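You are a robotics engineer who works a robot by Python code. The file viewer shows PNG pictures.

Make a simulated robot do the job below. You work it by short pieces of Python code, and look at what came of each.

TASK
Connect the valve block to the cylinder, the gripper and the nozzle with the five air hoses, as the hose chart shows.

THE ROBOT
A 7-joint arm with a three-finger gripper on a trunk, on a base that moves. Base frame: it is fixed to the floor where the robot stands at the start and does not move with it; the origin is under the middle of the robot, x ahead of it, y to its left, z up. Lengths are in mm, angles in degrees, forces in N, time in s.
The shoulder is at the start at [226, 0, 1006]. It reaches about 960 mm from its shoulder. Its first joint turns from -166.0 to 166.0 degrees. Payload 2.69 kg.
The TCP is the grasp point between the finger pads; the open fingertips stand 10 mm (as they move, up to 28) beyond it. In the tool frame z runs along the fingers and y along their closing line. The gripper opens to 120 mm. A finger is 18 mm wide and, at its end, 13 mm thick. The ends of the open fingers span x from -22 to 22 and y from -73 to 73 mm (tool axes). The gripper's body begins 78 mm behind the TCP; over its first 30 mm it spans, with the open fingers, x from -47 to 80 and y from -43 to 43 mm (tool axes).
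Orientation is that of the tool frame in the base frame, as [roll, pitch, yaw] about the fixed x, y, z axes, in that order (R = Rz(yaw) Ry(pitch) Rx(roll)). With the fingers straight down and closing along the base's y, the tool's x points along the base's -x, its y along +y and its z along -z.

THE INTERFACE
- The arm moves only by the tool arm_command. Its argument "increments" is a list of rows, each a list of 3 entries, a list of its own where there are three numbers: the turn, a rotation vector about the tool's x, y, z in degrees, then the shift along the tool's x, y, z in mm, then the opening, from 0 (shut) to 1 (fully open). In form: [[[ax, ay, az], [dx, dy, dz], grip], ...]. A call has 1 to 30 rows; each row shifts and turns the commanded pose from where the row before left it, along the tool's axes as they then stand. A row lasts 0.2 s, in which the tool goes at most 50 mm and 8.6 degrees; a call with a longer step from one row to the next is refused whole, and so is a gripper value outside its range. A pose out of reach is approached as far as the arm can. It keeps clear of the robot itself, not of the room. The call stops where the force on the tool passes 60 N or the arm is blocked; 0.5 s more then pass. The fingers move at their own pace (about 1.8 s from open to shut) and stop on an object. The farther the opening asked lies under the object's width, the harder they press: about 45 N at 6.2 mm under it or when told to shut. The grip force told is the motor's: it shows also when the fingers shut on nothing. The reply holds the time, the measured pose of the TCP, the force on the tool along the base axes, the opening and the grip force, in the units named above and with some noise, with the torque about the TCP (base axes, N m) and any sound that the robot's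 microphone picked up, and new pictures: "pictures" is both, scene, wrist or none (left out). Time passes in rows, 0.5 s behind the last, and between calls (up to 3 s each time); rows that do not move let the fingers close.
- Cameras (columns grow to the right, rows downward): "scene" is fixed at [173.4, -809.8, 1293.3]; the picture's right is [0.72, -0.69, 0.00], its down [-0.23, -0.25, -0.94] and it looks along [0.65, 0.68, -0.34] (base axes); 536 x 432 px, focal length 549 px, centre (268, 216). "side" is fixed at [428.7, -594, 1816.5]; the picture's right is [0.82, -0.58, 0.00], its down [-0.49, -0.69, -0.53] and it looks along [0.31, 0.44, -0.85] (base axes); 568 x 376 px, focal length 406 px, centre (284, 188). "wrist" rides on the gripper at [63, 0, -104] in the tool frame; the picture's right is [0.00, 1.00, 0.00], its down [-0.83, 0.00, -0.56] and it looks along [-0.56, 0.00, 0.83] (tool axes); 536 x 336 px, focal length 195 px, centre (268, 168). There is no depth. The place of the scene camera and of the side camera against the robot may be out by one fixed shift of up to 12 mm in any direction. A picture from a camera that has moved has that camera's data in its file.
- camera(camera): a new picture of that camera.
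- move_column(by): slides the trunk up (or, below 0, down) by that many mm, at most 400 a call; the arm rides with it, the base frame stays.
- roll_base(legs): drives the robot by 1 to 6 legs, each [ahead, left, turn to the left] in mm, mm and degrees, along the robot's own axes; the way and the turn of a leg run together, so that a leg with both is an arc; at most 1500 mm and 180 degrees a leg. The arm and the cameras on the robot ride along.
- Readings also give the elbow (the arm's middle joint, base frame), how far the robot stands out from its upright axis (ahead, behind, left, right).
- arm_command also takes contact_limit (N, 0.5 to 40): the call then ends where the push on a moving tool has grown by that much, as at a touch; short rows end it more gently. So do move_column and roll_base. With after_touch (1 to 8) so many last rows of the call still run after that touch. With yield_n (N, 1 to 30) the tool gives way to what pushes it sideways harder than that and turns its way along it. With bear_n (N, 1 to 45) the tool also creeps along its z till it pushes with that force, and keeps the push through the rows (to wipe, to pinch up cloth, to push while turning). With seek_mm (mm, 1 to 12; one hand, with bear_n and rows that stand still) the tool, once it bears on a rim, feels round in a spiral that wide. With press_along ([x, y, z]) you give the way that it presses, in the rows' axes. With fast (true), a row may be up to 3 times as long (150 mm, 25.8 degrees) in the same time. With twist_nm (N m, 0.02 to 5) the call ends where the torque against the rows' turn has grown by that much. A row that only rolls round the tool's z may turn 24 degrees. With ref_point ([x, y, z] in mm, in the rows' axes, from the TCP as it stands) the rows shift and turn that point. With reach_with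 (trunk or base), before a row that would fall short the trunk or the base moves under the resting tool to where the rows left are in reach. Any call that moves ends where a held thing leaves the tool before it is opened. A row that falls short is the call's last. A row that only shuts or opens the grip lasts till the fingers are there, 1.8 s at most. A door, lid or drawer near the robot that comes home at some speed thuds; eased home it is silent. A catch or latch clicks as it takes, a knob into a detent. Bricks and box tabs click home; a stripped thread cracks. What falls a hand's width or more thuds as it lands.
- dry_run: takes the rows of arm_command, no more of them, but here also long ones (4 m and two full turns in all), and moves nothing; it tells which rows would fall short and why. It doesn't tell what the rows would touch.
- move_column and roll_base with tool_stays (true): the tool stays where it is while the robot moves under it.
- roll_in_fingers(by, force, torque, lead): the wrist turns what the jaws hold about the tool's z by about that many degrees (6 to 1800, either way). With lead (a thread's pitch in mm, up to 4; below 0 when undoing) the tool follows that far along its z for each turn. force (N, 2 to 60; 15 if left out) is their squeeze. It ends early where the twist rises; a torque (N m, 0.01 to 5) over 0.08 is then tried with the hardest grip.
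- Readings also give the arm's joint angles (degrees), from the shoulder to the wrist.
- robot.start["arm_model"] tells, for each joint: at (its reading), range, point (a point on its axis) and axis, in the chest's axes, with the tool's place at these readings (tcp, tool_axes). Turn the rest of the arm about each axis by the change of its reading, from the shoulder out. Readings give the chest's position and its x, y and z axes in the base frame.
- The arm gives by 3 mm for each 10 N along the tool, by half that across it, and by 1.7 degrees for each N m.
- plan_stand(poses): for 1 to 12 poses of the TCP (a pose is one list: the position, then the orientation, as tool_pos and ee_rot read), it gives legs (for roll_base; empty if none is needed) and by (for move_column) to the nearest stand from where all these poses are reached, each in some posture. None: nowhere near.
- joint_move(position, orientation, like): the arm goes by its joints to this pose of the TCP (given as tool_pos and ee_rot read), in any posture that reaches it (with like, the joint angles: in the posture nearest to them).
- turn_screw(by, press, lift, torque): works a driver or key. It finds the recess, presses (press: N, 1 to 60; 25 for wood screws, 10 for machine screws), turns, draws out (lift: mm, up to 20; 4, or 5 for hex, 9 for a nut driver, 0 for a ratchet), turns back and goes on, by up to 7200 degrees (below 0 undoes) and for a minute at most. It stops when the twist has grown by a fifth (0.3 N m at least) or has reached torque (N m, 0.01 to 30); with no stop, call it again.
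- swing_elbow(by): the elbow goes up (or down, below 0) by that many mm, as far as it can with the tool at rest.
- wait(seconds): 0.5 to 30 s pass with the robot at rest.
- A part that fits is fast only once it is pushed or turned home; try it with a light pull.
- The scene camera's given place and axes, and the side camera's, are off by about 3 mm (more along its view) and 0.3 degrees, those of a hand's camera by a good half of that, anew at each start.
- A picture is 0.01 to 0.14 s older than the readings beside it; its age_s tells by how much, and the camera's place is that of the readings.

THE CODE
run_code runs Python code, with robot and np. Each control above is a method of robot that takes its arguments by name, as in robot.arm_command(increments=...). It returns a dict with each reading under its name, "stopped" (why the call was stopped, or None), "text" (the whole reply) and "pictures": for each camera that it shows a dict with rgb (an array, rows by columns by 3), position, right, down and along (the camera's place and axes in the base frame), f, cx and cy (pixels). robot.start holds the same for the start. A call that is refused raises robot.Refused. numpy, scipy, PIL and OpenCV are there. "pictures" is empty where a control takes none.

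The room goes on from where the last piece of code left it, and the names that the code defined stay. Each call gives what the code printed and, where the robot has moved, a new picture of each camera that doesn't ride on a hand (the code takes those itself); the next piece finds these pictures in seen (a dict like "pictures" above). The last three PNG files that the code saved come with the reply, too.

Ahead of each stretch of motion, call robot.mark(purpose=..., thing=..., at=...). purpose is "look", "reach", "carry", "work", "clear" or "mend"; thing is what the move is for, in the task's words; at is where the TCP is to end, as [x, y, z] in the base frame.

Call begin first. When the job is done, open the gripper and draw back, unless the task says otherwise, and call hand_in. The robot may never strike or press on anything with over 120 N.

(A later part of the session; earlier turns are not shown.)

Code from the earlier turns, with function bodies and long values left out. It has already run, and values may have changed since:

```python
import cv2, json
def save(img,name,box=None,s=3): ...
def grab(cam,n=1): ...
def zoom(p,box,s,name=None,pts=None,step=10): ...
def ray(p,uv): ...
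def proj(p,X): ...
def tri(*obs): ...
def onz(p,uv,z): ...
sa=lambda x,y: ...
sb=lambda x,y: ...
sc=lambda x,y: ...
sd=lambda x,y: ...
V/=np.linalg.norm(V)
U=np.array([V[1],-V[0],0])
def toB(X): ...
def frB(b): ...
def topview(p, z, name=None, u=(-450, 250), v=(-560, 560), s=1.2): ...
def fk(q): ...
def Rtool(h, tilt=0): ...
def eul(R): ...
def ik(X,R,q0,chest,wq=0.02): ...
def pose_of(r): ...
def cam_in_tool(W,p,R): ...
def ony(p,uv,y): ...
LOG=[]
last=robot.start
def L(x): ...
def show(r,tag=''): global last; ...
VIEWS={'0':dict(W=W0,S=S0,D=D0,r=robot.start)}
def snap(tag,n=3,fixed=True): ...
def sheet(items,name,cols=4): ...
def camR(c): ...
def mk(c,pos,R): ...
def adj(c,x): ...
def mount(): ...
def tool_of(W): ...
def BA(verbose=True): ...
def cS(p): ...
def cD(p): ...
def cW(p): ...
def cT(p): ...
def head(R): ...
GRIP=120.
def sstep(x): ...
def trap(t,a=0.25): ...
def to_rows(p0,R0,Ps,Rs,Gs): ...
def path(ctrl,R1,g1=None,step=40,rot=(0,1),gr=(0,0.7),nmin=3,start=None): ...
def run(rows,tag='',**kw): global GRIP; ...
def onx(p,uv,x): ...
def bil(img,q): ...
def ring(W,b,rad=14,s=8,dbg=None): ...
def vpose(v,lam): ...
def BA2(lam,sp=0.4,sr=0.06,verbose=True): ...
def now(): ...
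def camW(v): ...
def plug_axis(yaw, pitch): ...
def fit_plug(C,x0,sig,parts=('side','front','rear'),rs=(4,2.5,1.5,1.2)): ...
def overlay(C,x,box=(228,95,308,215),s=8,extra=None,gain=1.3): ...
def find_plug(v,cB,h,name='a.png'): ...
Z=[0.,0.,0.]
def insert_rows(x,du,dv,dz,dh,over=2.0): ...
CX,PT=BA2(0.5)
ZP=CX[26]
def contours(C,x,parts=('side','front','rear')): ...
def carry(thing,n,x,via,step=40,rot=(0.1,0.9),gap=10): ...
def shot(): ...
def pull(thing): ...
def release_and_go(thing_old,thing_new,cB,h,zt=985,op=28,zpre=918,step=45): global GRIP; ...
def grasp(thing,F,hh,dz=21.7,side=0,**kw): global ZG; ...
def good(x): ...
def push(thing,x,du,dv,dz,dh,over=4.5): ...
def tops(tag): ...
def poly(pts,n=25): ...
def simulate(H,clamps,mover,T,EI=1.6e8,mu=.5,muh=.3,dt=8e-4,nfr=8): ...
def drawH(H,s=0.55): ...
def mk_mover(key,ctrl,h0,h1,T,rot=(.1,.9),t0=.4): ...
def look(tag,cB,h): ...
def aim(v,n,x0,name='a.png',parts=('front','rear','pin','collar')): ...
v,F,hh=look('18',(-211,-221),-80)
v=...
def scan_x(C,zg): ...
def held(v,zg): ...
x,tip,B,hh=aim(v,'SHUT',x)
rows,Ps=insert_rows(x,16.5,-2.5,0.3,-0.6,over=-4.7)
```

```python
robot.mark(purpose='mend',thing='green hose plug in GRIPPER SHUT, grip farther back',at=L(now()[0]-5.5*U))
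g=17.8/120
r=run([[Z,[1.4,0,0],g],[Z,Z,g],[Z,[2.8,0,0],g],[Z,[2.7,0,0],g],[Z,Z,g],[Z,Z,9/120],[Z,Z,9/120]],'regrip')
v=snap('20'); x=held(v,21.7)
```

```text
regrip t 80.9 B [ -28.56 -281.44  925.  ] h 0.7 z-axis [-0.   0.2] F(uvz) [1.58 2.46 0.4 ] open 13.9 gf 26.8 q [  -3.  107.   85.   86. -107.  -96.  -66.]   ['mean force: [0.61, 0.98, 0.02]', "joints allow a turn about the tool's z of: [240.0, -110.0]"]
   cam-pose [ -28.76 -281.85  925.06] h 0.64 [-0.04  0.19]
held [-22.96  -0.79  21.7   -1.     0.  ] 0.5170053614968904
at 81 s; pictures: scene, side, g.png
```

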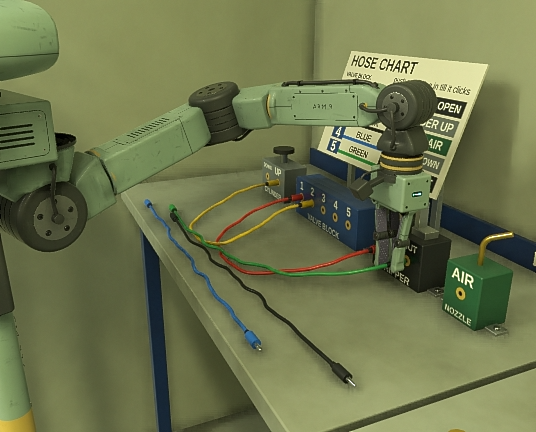

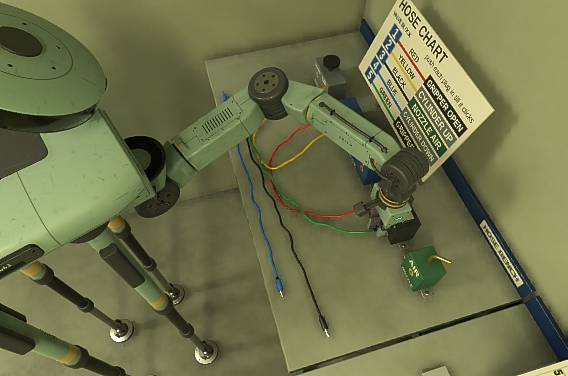

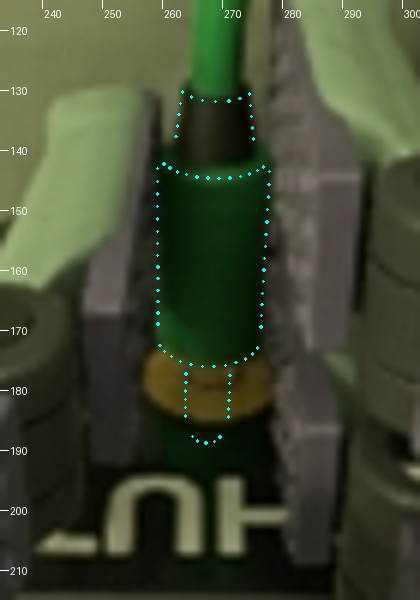

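```python
robot.mark(purpose='work',thing='green hose plug into GRIPPER SHUT',at=L(now()[0]+6.3*U))
g=GRIP/120
r=run([[Z,[-2.65,0.1,-0.1],g]]*4,'push',contact_limit=22); ims=[shot()]
if 'snap' in r['text']: pull('green hose plug in GRIPPER SHUT'); ims.append(shot())
sheet(ims,'a.png'); v=tops('21')
```

```text
push t 82.1 B [ -22.91 -280.32  924.6 ] h 0.3 z-axis [-0.7  0.2] F(uvz) [-9.86  1.86 -0.1 ] open 13.9 gf 27.1 q [  -2.  107.   85.   84. -107.  -97.  -64.]   ["joints allow a turn about the tool's z of: [230.0, -110.0]", 'heard: snap']
   cam-pose [ -23.11 -280.74  925.4 ] h 0.34 [-0.72  0.19]
pull t 82.8 B [ -23.04 -280.26  924.2 ] h 0.3 z-axis [-0.   0.1] F(uvz) [ 1.56 -0.83  0.4 ] open 13.9 gf 27.1 q [  -3.  108.   86.   85. -107.  -96.  -65.]   ["joints allow a turn about the tool's z of: [240.0, -110.0]"]
   cam-pose [ -22.94 -280.98  924.97] h 0.39 [-0.03  0.12]
at 83 s; pictures: scene, side, a.png, b.png, c.png
```

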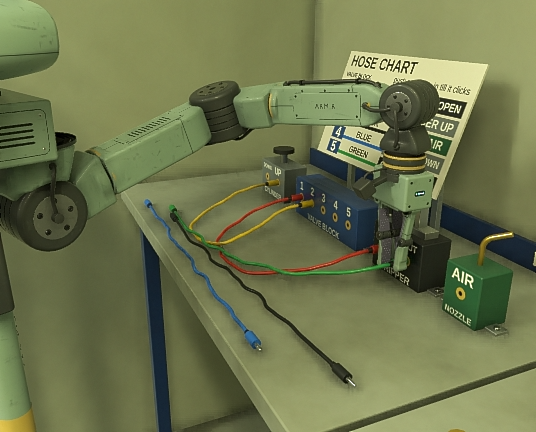

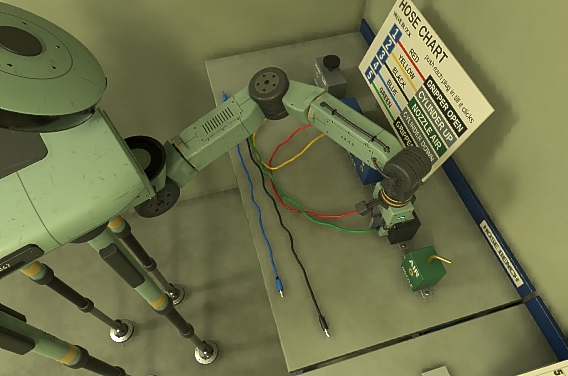

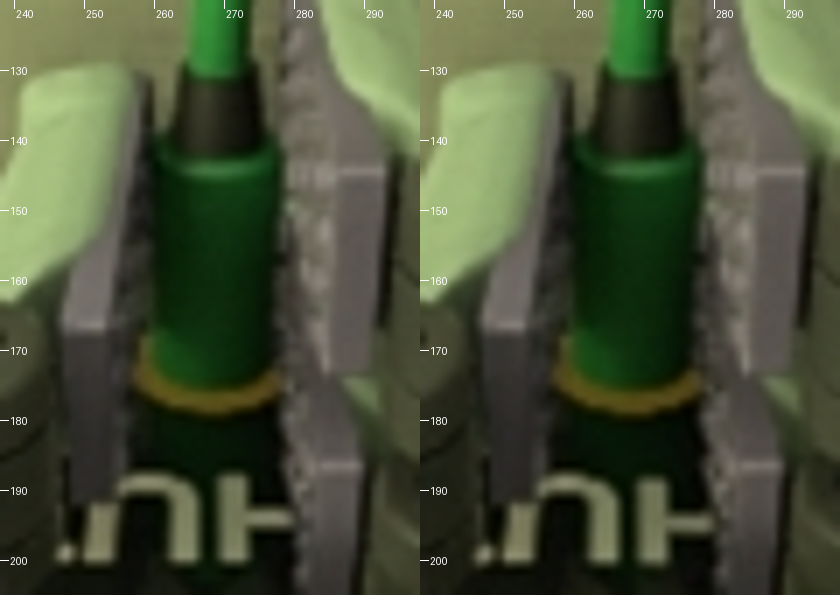

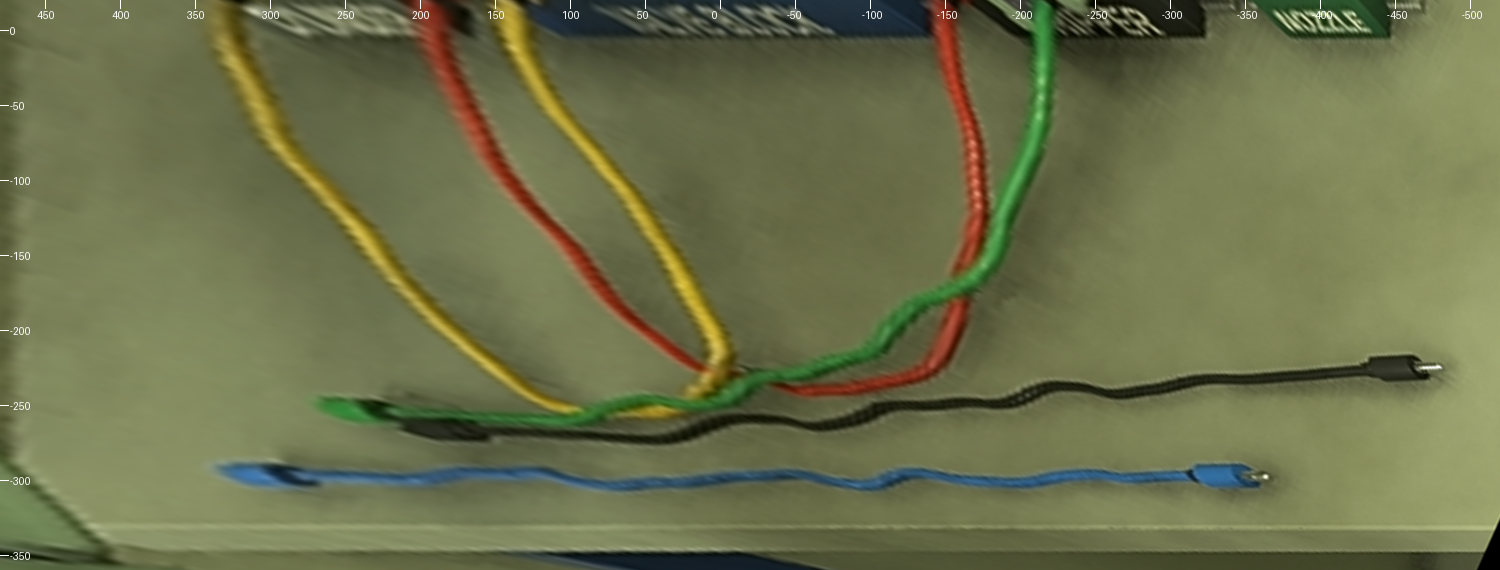

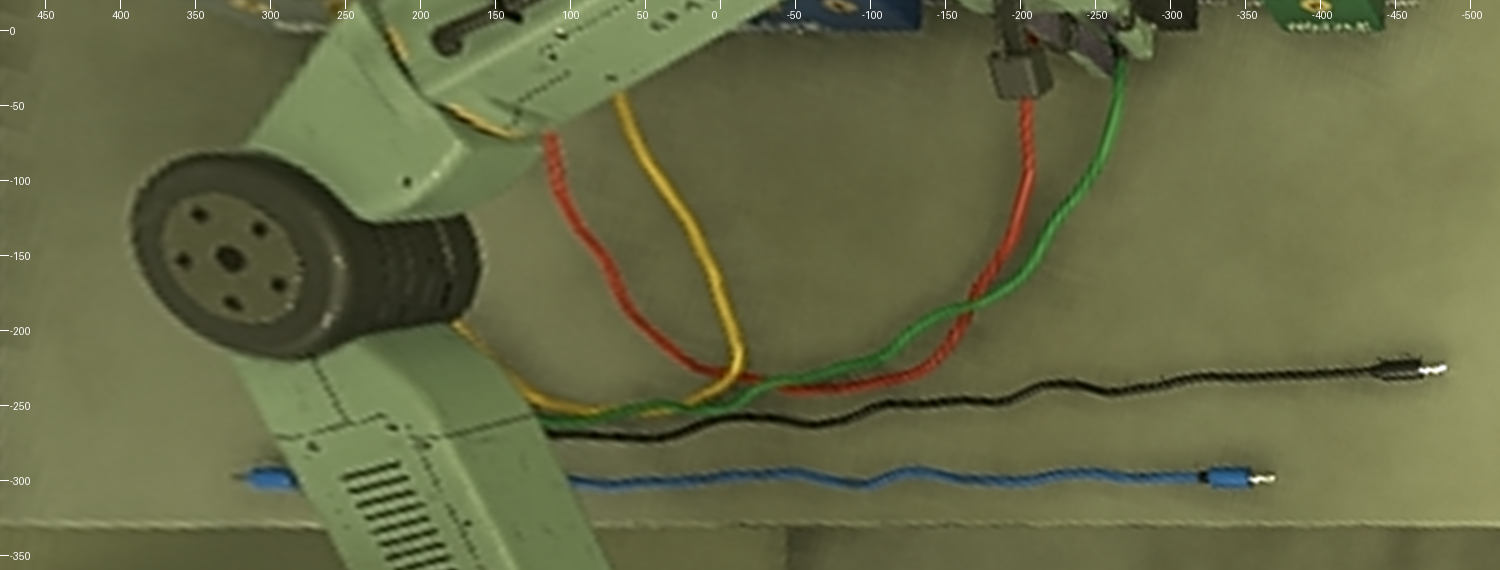

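```python
def seated_overlay(Wc,n,gap=0,s=12,half=(40,28),gain=1.5):
    b=toB(PT[n]); R=Rtool(0); p=frB(b-[gap,0,0]); C=cam_in_tool(Wc,p,R); q=proj(Wc,frB(b-[12,0,0])).astype(int)
    an=np.radians(np.arange(0,360,15)); ex=proj(Wc,frB(b+9*np.stack([0*an,np.cos(an),np.sin(an)],1)))
    return overlay(C,np.zeros(5),(q[0]-half[0],q[1]-half[1],q[0]+half[0],q[1]+half[1]),s,ex,gain)
sheet([seated_overlay(camW(VIEWS['18']),'OPEN',s=9),seated_overlay(camW(VIEWS['13']),'1',s=9),seated_overlay(cS(VIEWS['17']['S']),'OPEN',s=18,half=(20,14)),seated_overlay(cD(VIEWS['17']['D']),'OPEN',s=18,half=(20,14))],'a.png',2)
zoom(np.clip(v['S']['rgb']*1.3,0,255).astype(np.uint8),(365,170,455,280),9,'b.png')
```

```text
at 83 s; pictures: a.png, b.png
```

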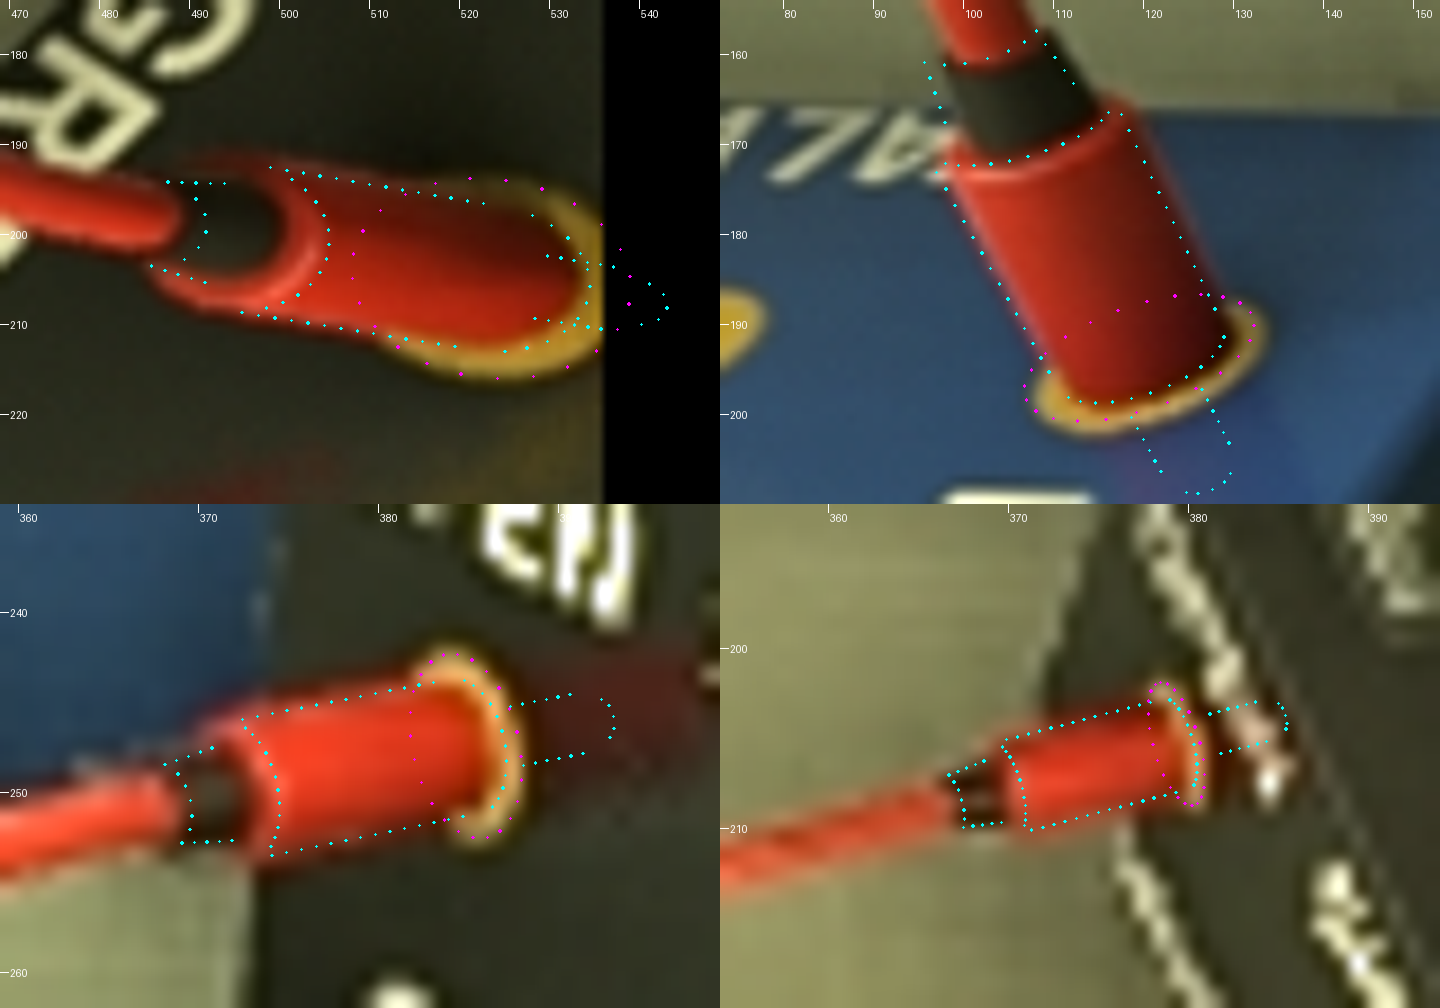

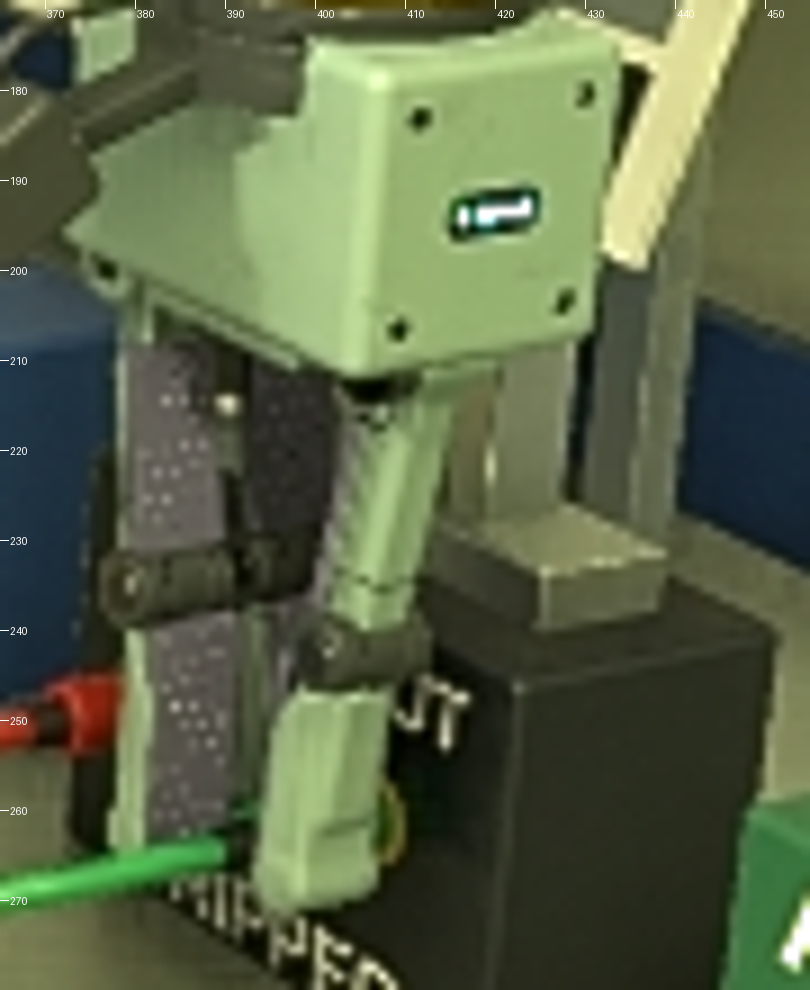

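```python
for t,r in LOG:
    if t in('insert','push'):
        M=np.array(r['moment']);Fo=np.array(r['ft_force']); print(t,r['time'],np.array([Fo@U,Fo@V,Fo[2]]),np.array([M@U,M@V,M[2]]))
def pull(thing):
    fu=np.array(last['ft_force'])@U; d=float(np.clip((5-fu)/2.55,1.2,10)); g=GRIP/120
    robot.mark(purpose='work',thing=thing+', light pull',at=L(now()[0]))
    return run([[Z,[d/2,0,0],g],[Z,[d/2,0,0],g]],'pull')
robot.mark(purpose='work',thing='green hose plug into GRIPPER SHUT',at=L(now()[0]+1.4*U))
r=run([[Z,[-2.9,0,0],g]]*3,'push'); ims=[shot()]; print(r['moment'])
pull('green hose plug in GRIPPER SHUT'); ims.append(shot()); sheet(ims,'a.png')
```

```text
insert 21.0 [-10.14  -0.99   2.  ] [ 0.01  0.09 -0.02]
insert 36.2 [-13.28  -2.62   1.2 ] [-0.01  0.23 -0.08]
push 37.0 [-11.46  -1.77  -0.8 ] [-0.05  0.28 -0.03]
insert 49.6 [-11.12  -1.23  -0.4 ] [-0.04  0.26  0.05]
insert 65.2 [-13.96  -4.02   1.3 ] [-0.05  0.05 -0.07]
insert 78.9 [-5.55  1.03  1.5 ] [0.02 0.02 0.02]
push 82.1 [-9.86  1.86 -0.1 ] [0.02 0.23 0.03]
push t 83.7 B [ -22.6  -280.32  924.7 ] h 0.4 z-axis [-0.7   0.19] F(uvz) [-22.44   3.93  -1.3 ] open 13.9 gf 26.4 q [  -2.  107.   86.   84. -108.  -96.  -64.]   ["joints allow a turn about the tool's z of: [230.0, -110.0]"]
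   cam-pose [ -22.22 -280.93  925.15] h 0.42 [-0.72  0.23]
[0.03, 0.03, 0.21]
pull t 84.5 B [ -22.69 -280.35  924.3 ] h 0.5 z-axis [-0.1 -0. ] F(uvz) [ 3.06  0.33 -0.3 ] open 13.9 gf 27.3 q [  -3.  107.   86.   85. -107.  -96.  -65.]   ["joints allow a turn about the tool's z of: [240.0, -110.0]"]
   cam-pose [ -22.49 -281.58  925.02] h 0.50 [-0.08  0.02]
at 85 s; pictures: scene, side, a.png
```

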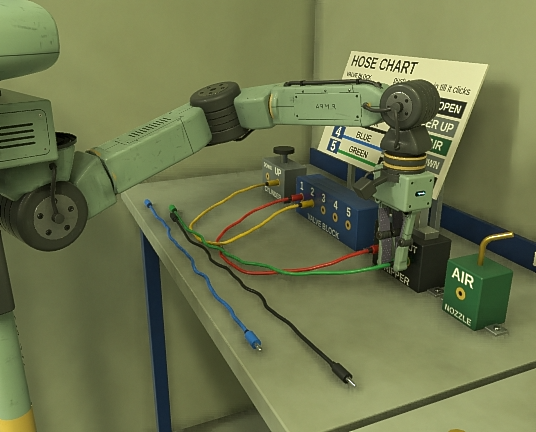

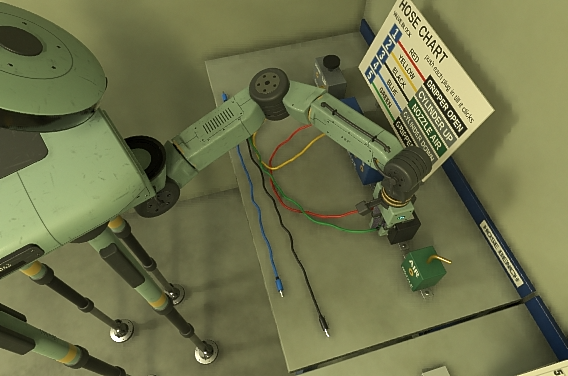

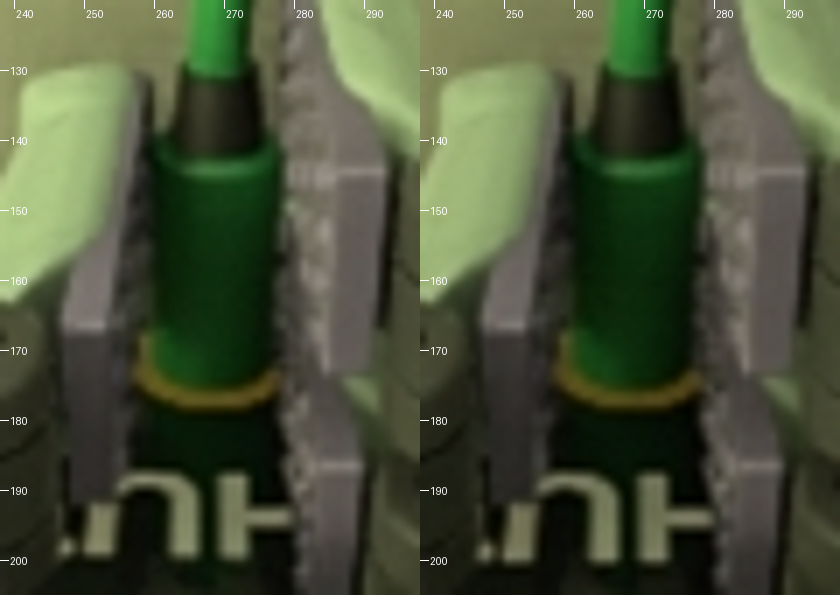

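```python
robot.mark(purpose='clear',thing='green hose plug in GRIPPER SHUT',at=L(now()[0]))
run([[Z,Z,28/120]],'open'); b=toB(now()[0])
rows,Ps=path([(-27,b[1],957),(-27,-221.4,957),(-25.6,-221.4,925.3)],Rtool(0.7,2),step=20,nmin=7)
robot.mark(purpose='reach',thing='red hose plug in GRIPPER OPEN',at=L(Ps[-1]))
run(rows+[[Z,Z,9/120],[Z,Z,9/120]],'grasp')
v=snap('22',fixed=False); x=held(v,21.7)
```

```text
open t 85.3 B [ -23.58 -282.36  926.  ] h 0.5 z-axis [-0.1 -0. ] F(uvz) [0.32 0.   1.3 ] open 28.5 gf 0.0 q [  -3.  107.   86.   85. -107.  -96.  -65.]   ['mean force: [1.08, -0.36, -0.84]', "joints allow a turn about the tool's z of: [240.0, -110.0]"]
   cam-pose [ -23.74 -282.5   926.11] h 0.51 [-0.09  0.06]
grasp t 88.0 B [ -25.83 -219.7   924.6 ] h 0.4 z-axis [ 2.1  -0.28] F(uvz) [-0.62 -0.64 -0.1 ] open 13.9 gf 22.4 q [ -13.  107.   83.   93. -106.  -94.  -63.]   ['mean force: [-0.71, -0.46, -0.07]', "joints allow a turn about the tool's z of: [230.0, -110.0]"]
   cam-pose [ -26.26 -219.98  925.01] h 0.49 [ 2.08 -0.32]
held [-26.19  -0.79  21.7   -1.01  -0.  ] 0.4216410359113201
at 88 s; pictures: scene, side, g.png
```

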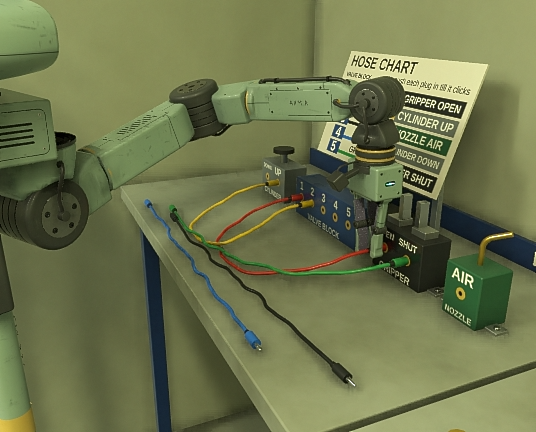

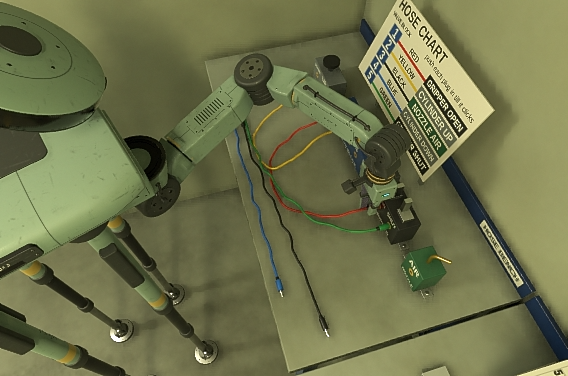

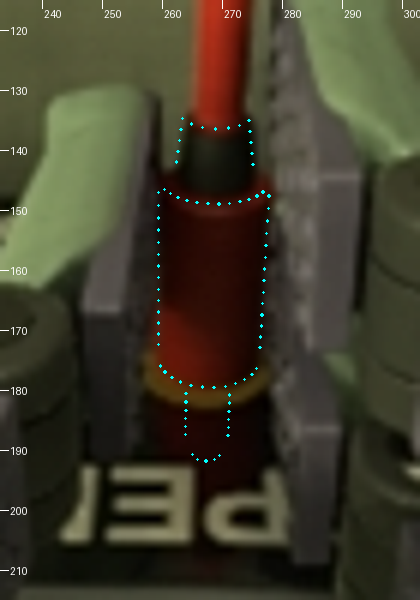

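```python
def along(d,n):
    R=now()[1]; return [[Z,L(R.T@U*d/n),GRIP/120]]*n
def pull(thing):
    fu=np.array(last['ft_force'])@U; d=float(np.clip((5-fu)/2.55,1.2,10))
    robot.mark(purpose='work',thing=thing+', light pull',at=L(now()[0]))
    return run(along(-d,2),'pull')
robot.mark(purpose='work',thing='red hose plug home in GRIPPER OPEN',at=L(now()[0]+1.4*U))
ims=[shot()]; r=run(along(7,3),'push',contact_limit=22); ims.append(shot()); print(r['moment'])
pull('red hose plug in GRIPPER OPEN'); ims.append(shot()); sheet(ims,'a.png')
v=snap('23'); topview(cS(v['S']),ZP,'b.png',(-340,-180),(80,360),4); zoom(v['S'],(135,190,215,250),10,'c.png')
```

```text
push t 89.1 B [ -24.74 -221.02  924.5 ] h 0.3 z-axis [1.4  0.11] F(uvz) [-16.08   0.86  -0.7 ] open 13.9 gf 22.9 q [ -12.  107.   84.   92. -106.  -95.  -62.]   ["joints allow a turn about the tool's z of: [230.0, -110.0]"]
   cam-pose [ -25.22 -220.75  924.5 ] h 0.37 [1.33 0.02]
[0.09, 0.28, 0.09]
pull t 89.9 B [ -25.2 -221.5  924.9] h 0.4 z-axis [ 2.4  -0.28] F(uvz) [ 5.2  -3.06 -0.1 ] open 13.9 gf 22.4 q [ -13.  107.   83.   93. -105.  -94.  -63.]   ["joints allow a turn about the tool's z of: [230.0, -110.0]"]
   cam-pose [ -25.48 -221.24  924.46] h 0.43 [ 2.36 -0.18]
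at 90 s; pictures: scene, side, a.png, b.png, c.png
```

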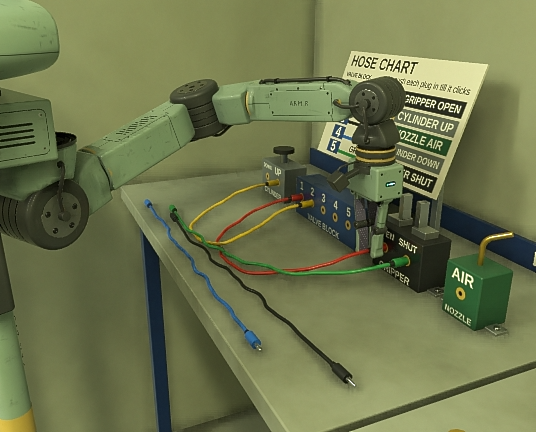

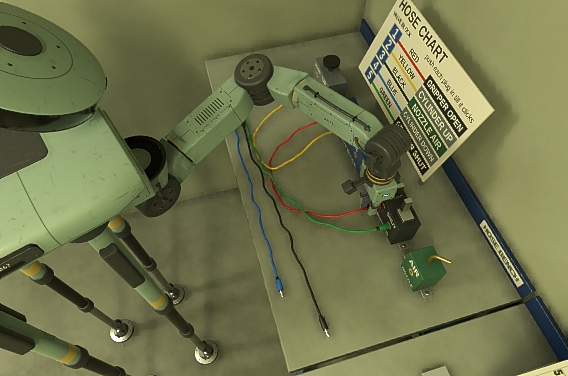

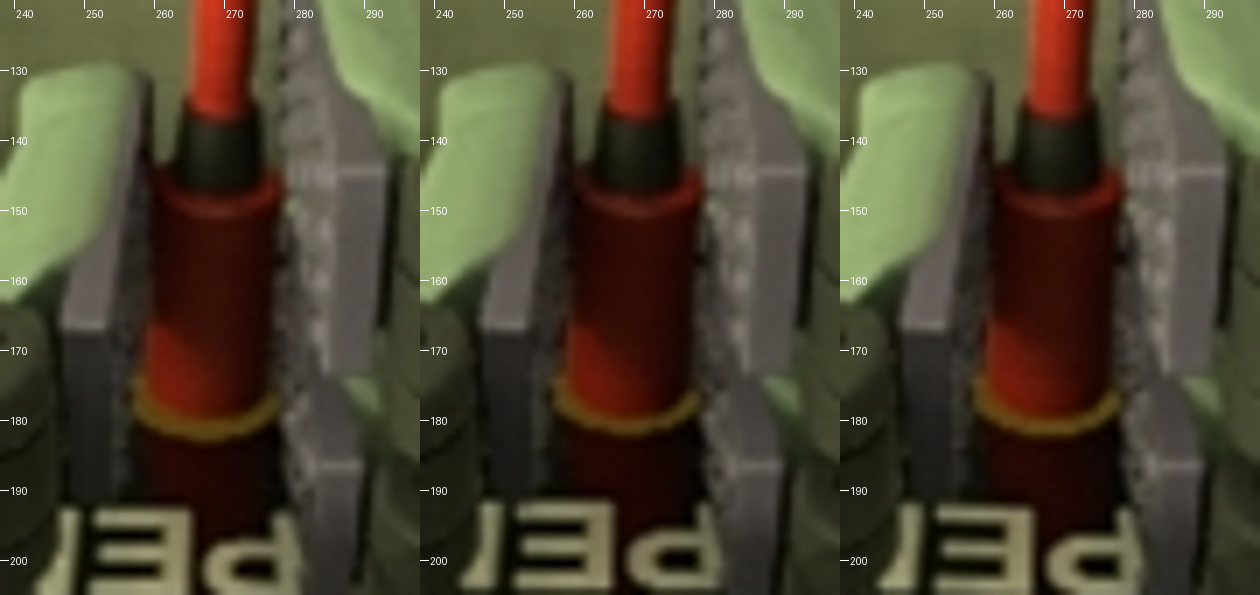

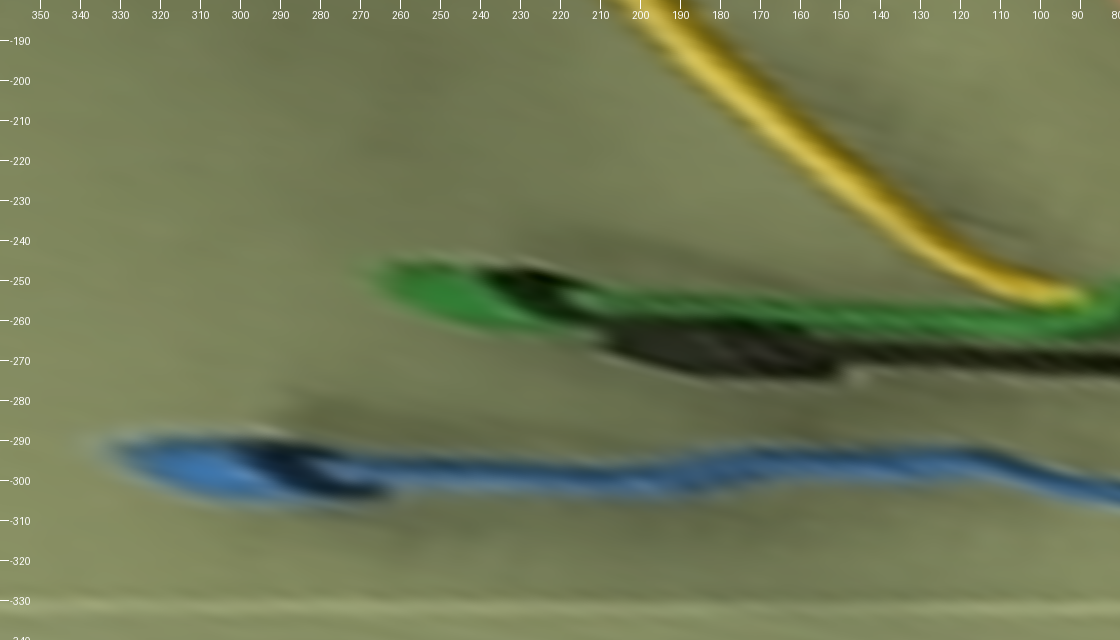

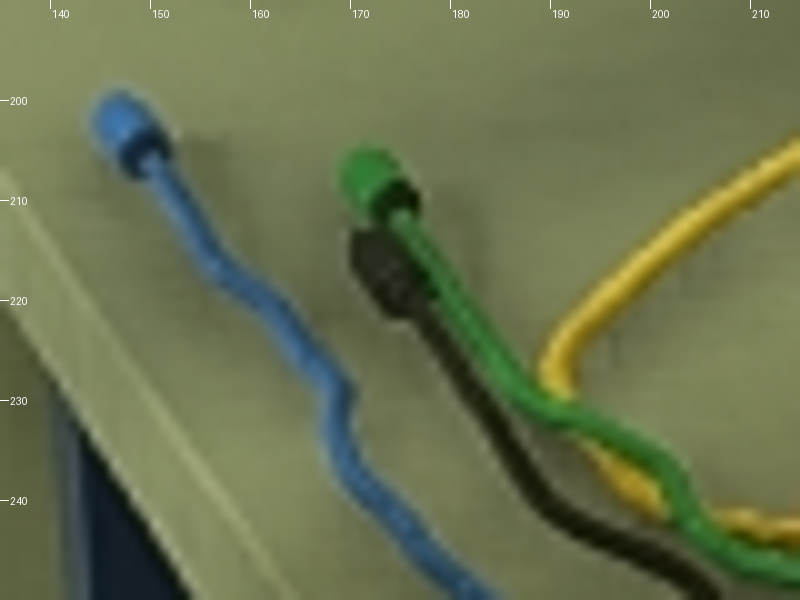

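```python
release_and_go('red hose plug in GRIPPER OPEN','green hose, left plug',(-253,243),86,op=24)
v,F,hh=look('24',(-254,240),86)
sheet([topview(camW(v),ZP,None,(-320,-220),(150,290),6),topview(cD(v['D']),ZP,None,(-320,-220),(150,290),6)],'c.png',1)
```

```text
18 every row is in reach
open t 91.1 B [ -26.26 -220.6   924.6 ] h 0.4 z-axis [ 2.4  -0.28] F(uvz) [ 0.27 -1.07 -0.4 ] open 28.5 gf 0.0 q [ -13.  107.   83.   93. -105.  -94.  -63.]   ['mean force: [0.29, -0.75, -0.07]', "joints allow a turn about the tool's z of: [230.0, -110.0]"]
   cam-pose [ -26.66 -220.86  924.42] h 0.42 [ 2.37 -0.2 ]
pre t 95.1 B [-255.71  233.17  922.8 ] h 86.1 z-axis [-0.59  0.14] F(uvz) [-0.32  0.31 -0.3 ] open 24.3 gf 0.0 q [ -88.  102.   74.  116. -108. -100.  -98.]   ["joints allow a turn about the tool's z of: [270.0, -70.0]"]
   cam-pose [-255.2   231.94  923.05] h 86.08 [-0.51  0.13]
plug in tool [-21.44  -1.4   56.71   0.15   0.  ] rms 0.29 front B [-252.84  253.37  866.36] heading 86.23
tcp [-255.2   231.94  923.05]
at 95 s; pictures: scene, side, b.png, a.png, c.png
```

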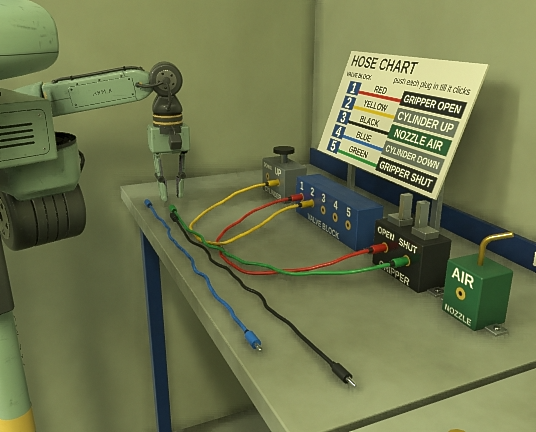

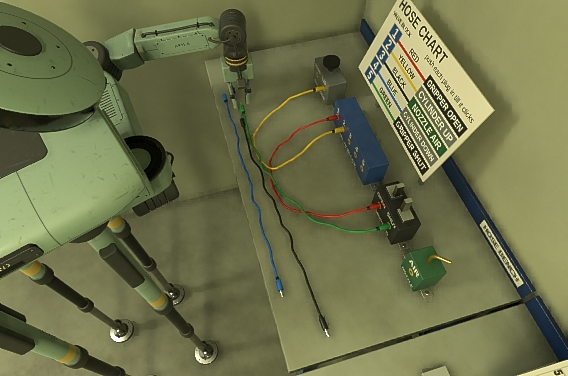

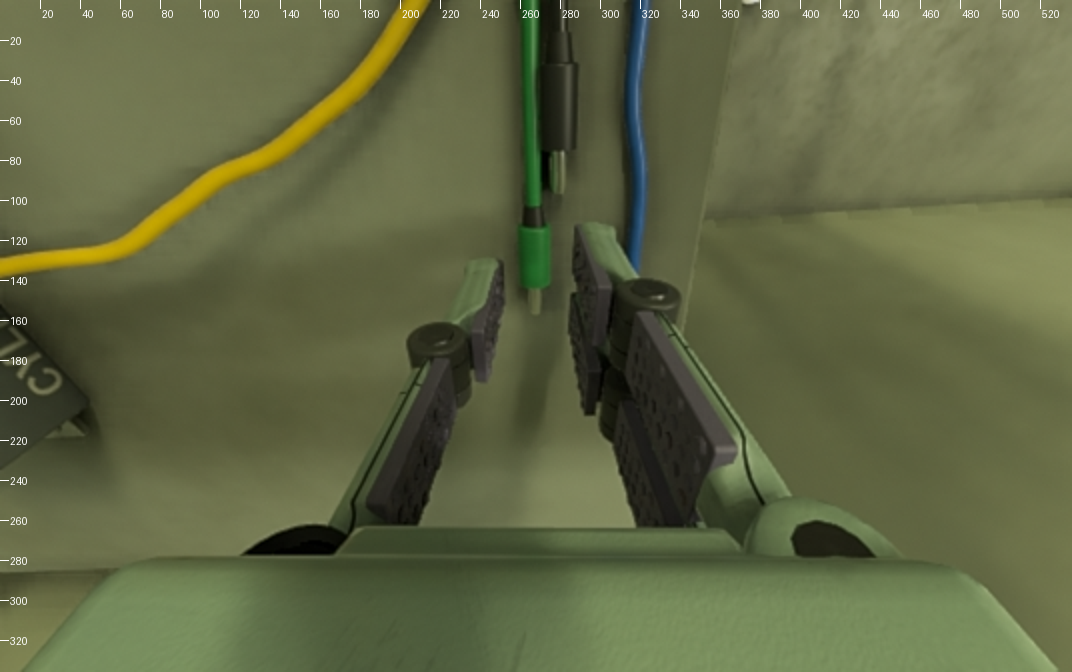

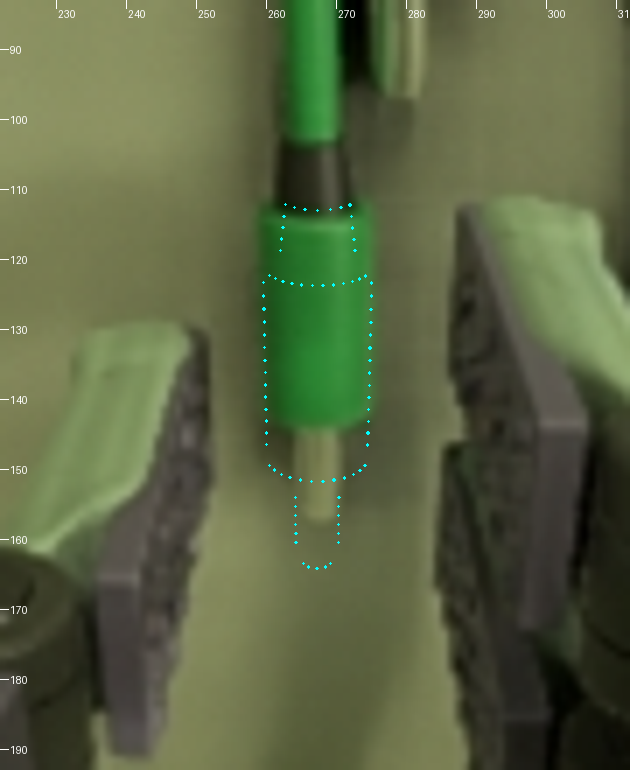

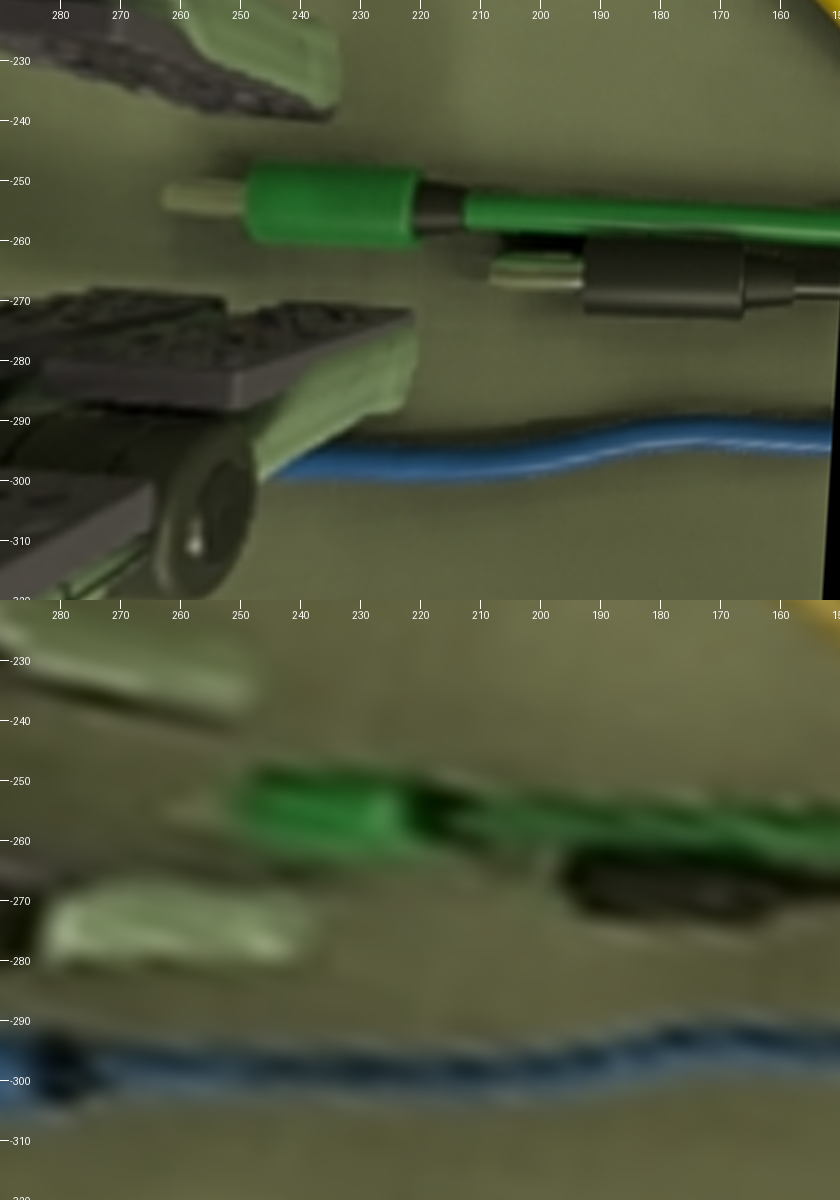

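```python
def find_plug(v,cB,h,name='a.png'):
    p,R=vpose(v,0.5); C=cT(v['W']); a=-Rtool(h)[:,0]; f=R.T@(frB([cB[0],cB[1],ZP])+13*a-p); at=R.T@a; y0=np.degrees(np.arctan2(at[1],-at[0]))
    img=cv2.GaussianBlur(C['rgb'].astype(np.float32),(0,0),0.7); best=[]
    for dx in np.arange(-12,12.1,1):
        for dy in np.arange(-6,6.1,1):
            for da in (-4,0,4):
                x=np.r_[f+[dx,dy,0],y0+da,0]; cs=contours(C,x,('side','front','rear','collar')); Q=np.vstack(cs); T=np.vstack([np.gradient(c,axis=0) for c in cs]); N=np.stack([-T[:,1],T[:,0]],1); N/=np.linalg.norm(N,axis=1)[:,None]
                best.append((np.sqrt(np.linalg.norm(bil(img,(Q+N)[None])-bil(img,(Q-N)[None]),axis=2)).sum(),tuple(x)))
    x,e=fit_plug(C,max(best)[1],np.array([5,5,.02,8,.05]),('side','front','rear','collar'),rs=(2,1.5,1.2))
    F=toB(p+R@x[:3]); aw=R@plug_axis(x[3],x[4]); hh=np.degrees(np.arctan2(aw@V,aw@U))
    q=proj(C,x[:3]).astype(int)
    overlay(C,x,(q[0]-45,q[1]-65,q[0]+45,q[1]+45),6).save(name); print('plug in tool',x,'rms',round(e,2),'front B',F,'heading',round(hh,2))
    return F,hh
F,hh=find_plug(v,(-254,233),87,'c.png')
assert abs(F[1]-245.5)<1.5
zg=ZP+22.2
rows,Ps=path([(-251.5,233.6,910),(-251.5,233.6,zg+4),(-251.3,233.6,zg),(-243,233,zg),(-228,231,zg)],Rtool(84),step=7,rot=(.3,1))
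robot.mark(purpose='reach',thing='green hose, left plug, drawn clear of the black plug',at=L(Ps[-1]))
run(rows,'sweep')
v,F,hh=look('25',(-233,231),80)
```

```text
plug in tool [-13.68  -1.11  56.7    2.    -0.  ] rms 0.32 front B [-253.67  245.65  866.36] heading 88.08
sweep t 97.6 B [-229.92  232.41  889.1 ] h 84.2 z-axis [-0.1   0.01] F(uvz) [-3.38 -0.33  5.2 ] open 24.3 gf 0.4 q [ -84.  100.   78.  114. -104.  -97.  -97.]   ["joints allow a turn about the tool's z of: [270.0, -70.0]"]
   cam-pose [-229.38  232.04  889.06] h 84.14 [-0.05 -0.03]
plug in tool [-9.82  3.26 22.69 -4.85 -0.01] rms 0.41 front B [-231.64  242.13  866.37] heading 79.28
tcp [-229.38  232.04  889.06]
at 98 s; pictures: scene, side, c.png, b.png, a.png
```

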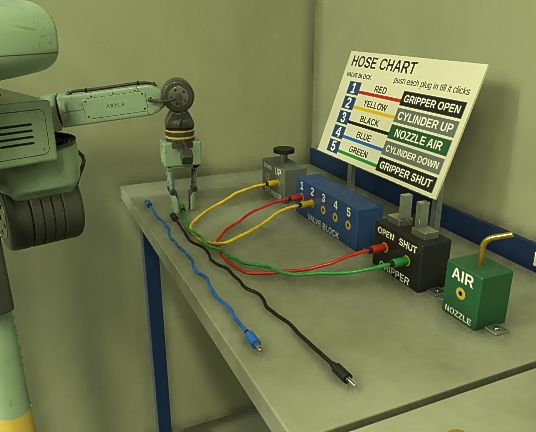

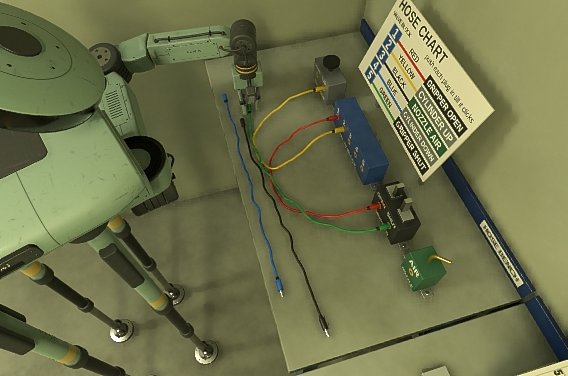

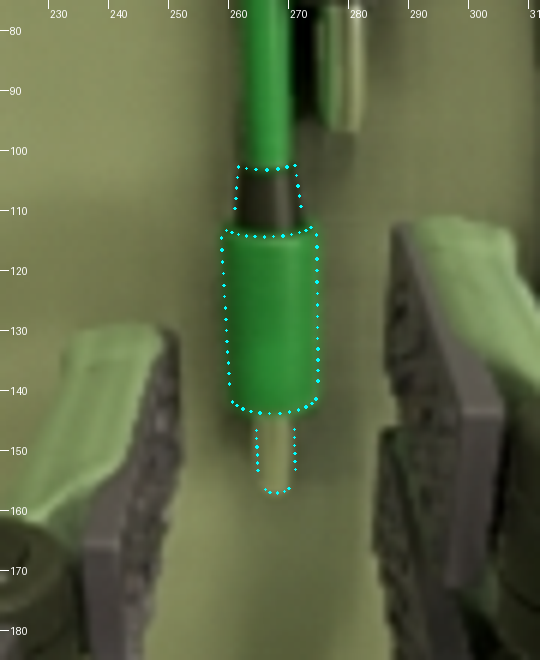

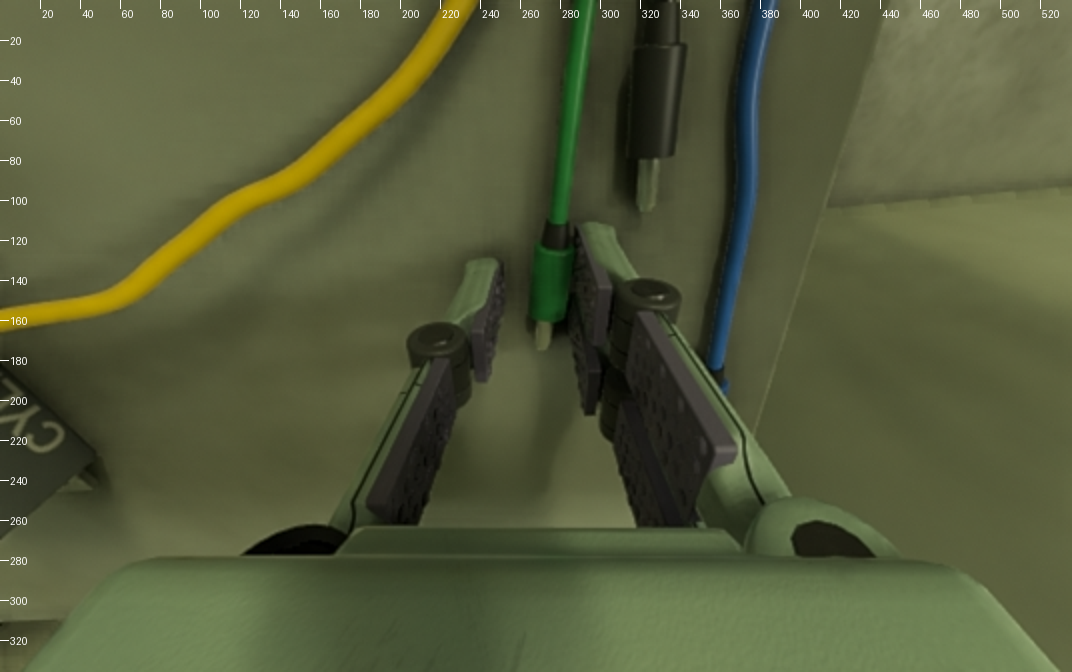

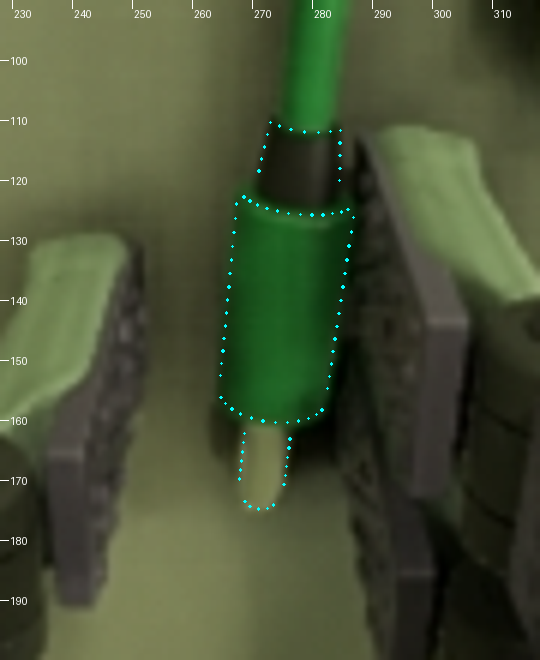

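```python
BACK=23.4
p,R=now(); st=(p+1.2*U+[0,0,-1.3],R)
rows,Ps=path([(-231.5,230,889.7),(-234.6,219,889.6)],Rtool(81),step=6,start=st)
robot.mark(purpose='reach',thing='green hose, left plug',at=L(Ps[-1]))
run(rows+[[Z,Z,9/120],[Z,Z,9/120]],'grasp')
v=snap('26',fixed=False); x=held(v,toB(now()[0])[2]-ZP-0.3)
def good(x): return 12.5<last['opening']<15 and last['grip_force']>15 and -26.5<x[0]<-22 and abs(last['ft_force'][2])<6
if good(x):
    carry('green hose, left plug, to valve port 5','5',x,[(-232,214,990),(-90,-103,1010),(-58,-103,945)],step=34,rot=(.05,.65))
    v=snap('27'); x,tip,B,hh=aim(v,'5',x); zoom(v['W'],(0,0,536,336),2,'b.png',step=20)
```

```text
grasp t 99.7 B [-235.58  220.38  887.5 ] h 80.9 z-axis [ 0.49 -0.08] F(uvz) [0.69 0.45 0.2 ] open 14.2 gf 25.6 q [ -85.   99.   77.  117. -104.  -96.  -96.]   ['mean force: [-0.11, -0.17, 0.11]', "joints allow a turn about the tool's z of: [270.0, -80.0]"]
   cam-pose [-236.27  219.32  888.15] h 80.92 [ 0.49 -0.08]
held [-23.04  -0.8   21.49  -1.01  -0.  ] 0.5513458200781282
19 every row is in reach
carry t 103.8 B [ -47.15 -101.43  923.8 ] h 1.2 z-axis [-0.1  0.2] F(uvz) [-0.53 -0.29 -0.1 ] open 14.2 gf 25.6 q [ -30.  106.   81.  100. -108.  -96.  -55.]   ["joints allow a turn about the tool's z of: [230.0, -120.0]"]
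   cam-pose [ -47.91 -102.12  924.07] h 1.27 [-0.09  0.18]
plug in tool [-23.11  -1.13  21.49  -2.66  -0.  ] rms 0.31 heading -1.40 
tip [  -8.82 -103.06  902.52] port seen [   0.72 -101.97  904.95] r 9.07 port map [   0.72 -103.25  903.87] diff [9.54 1.09 2.44]
at 104 s; pictures: scene, side, g.png, a.png, b.png
```

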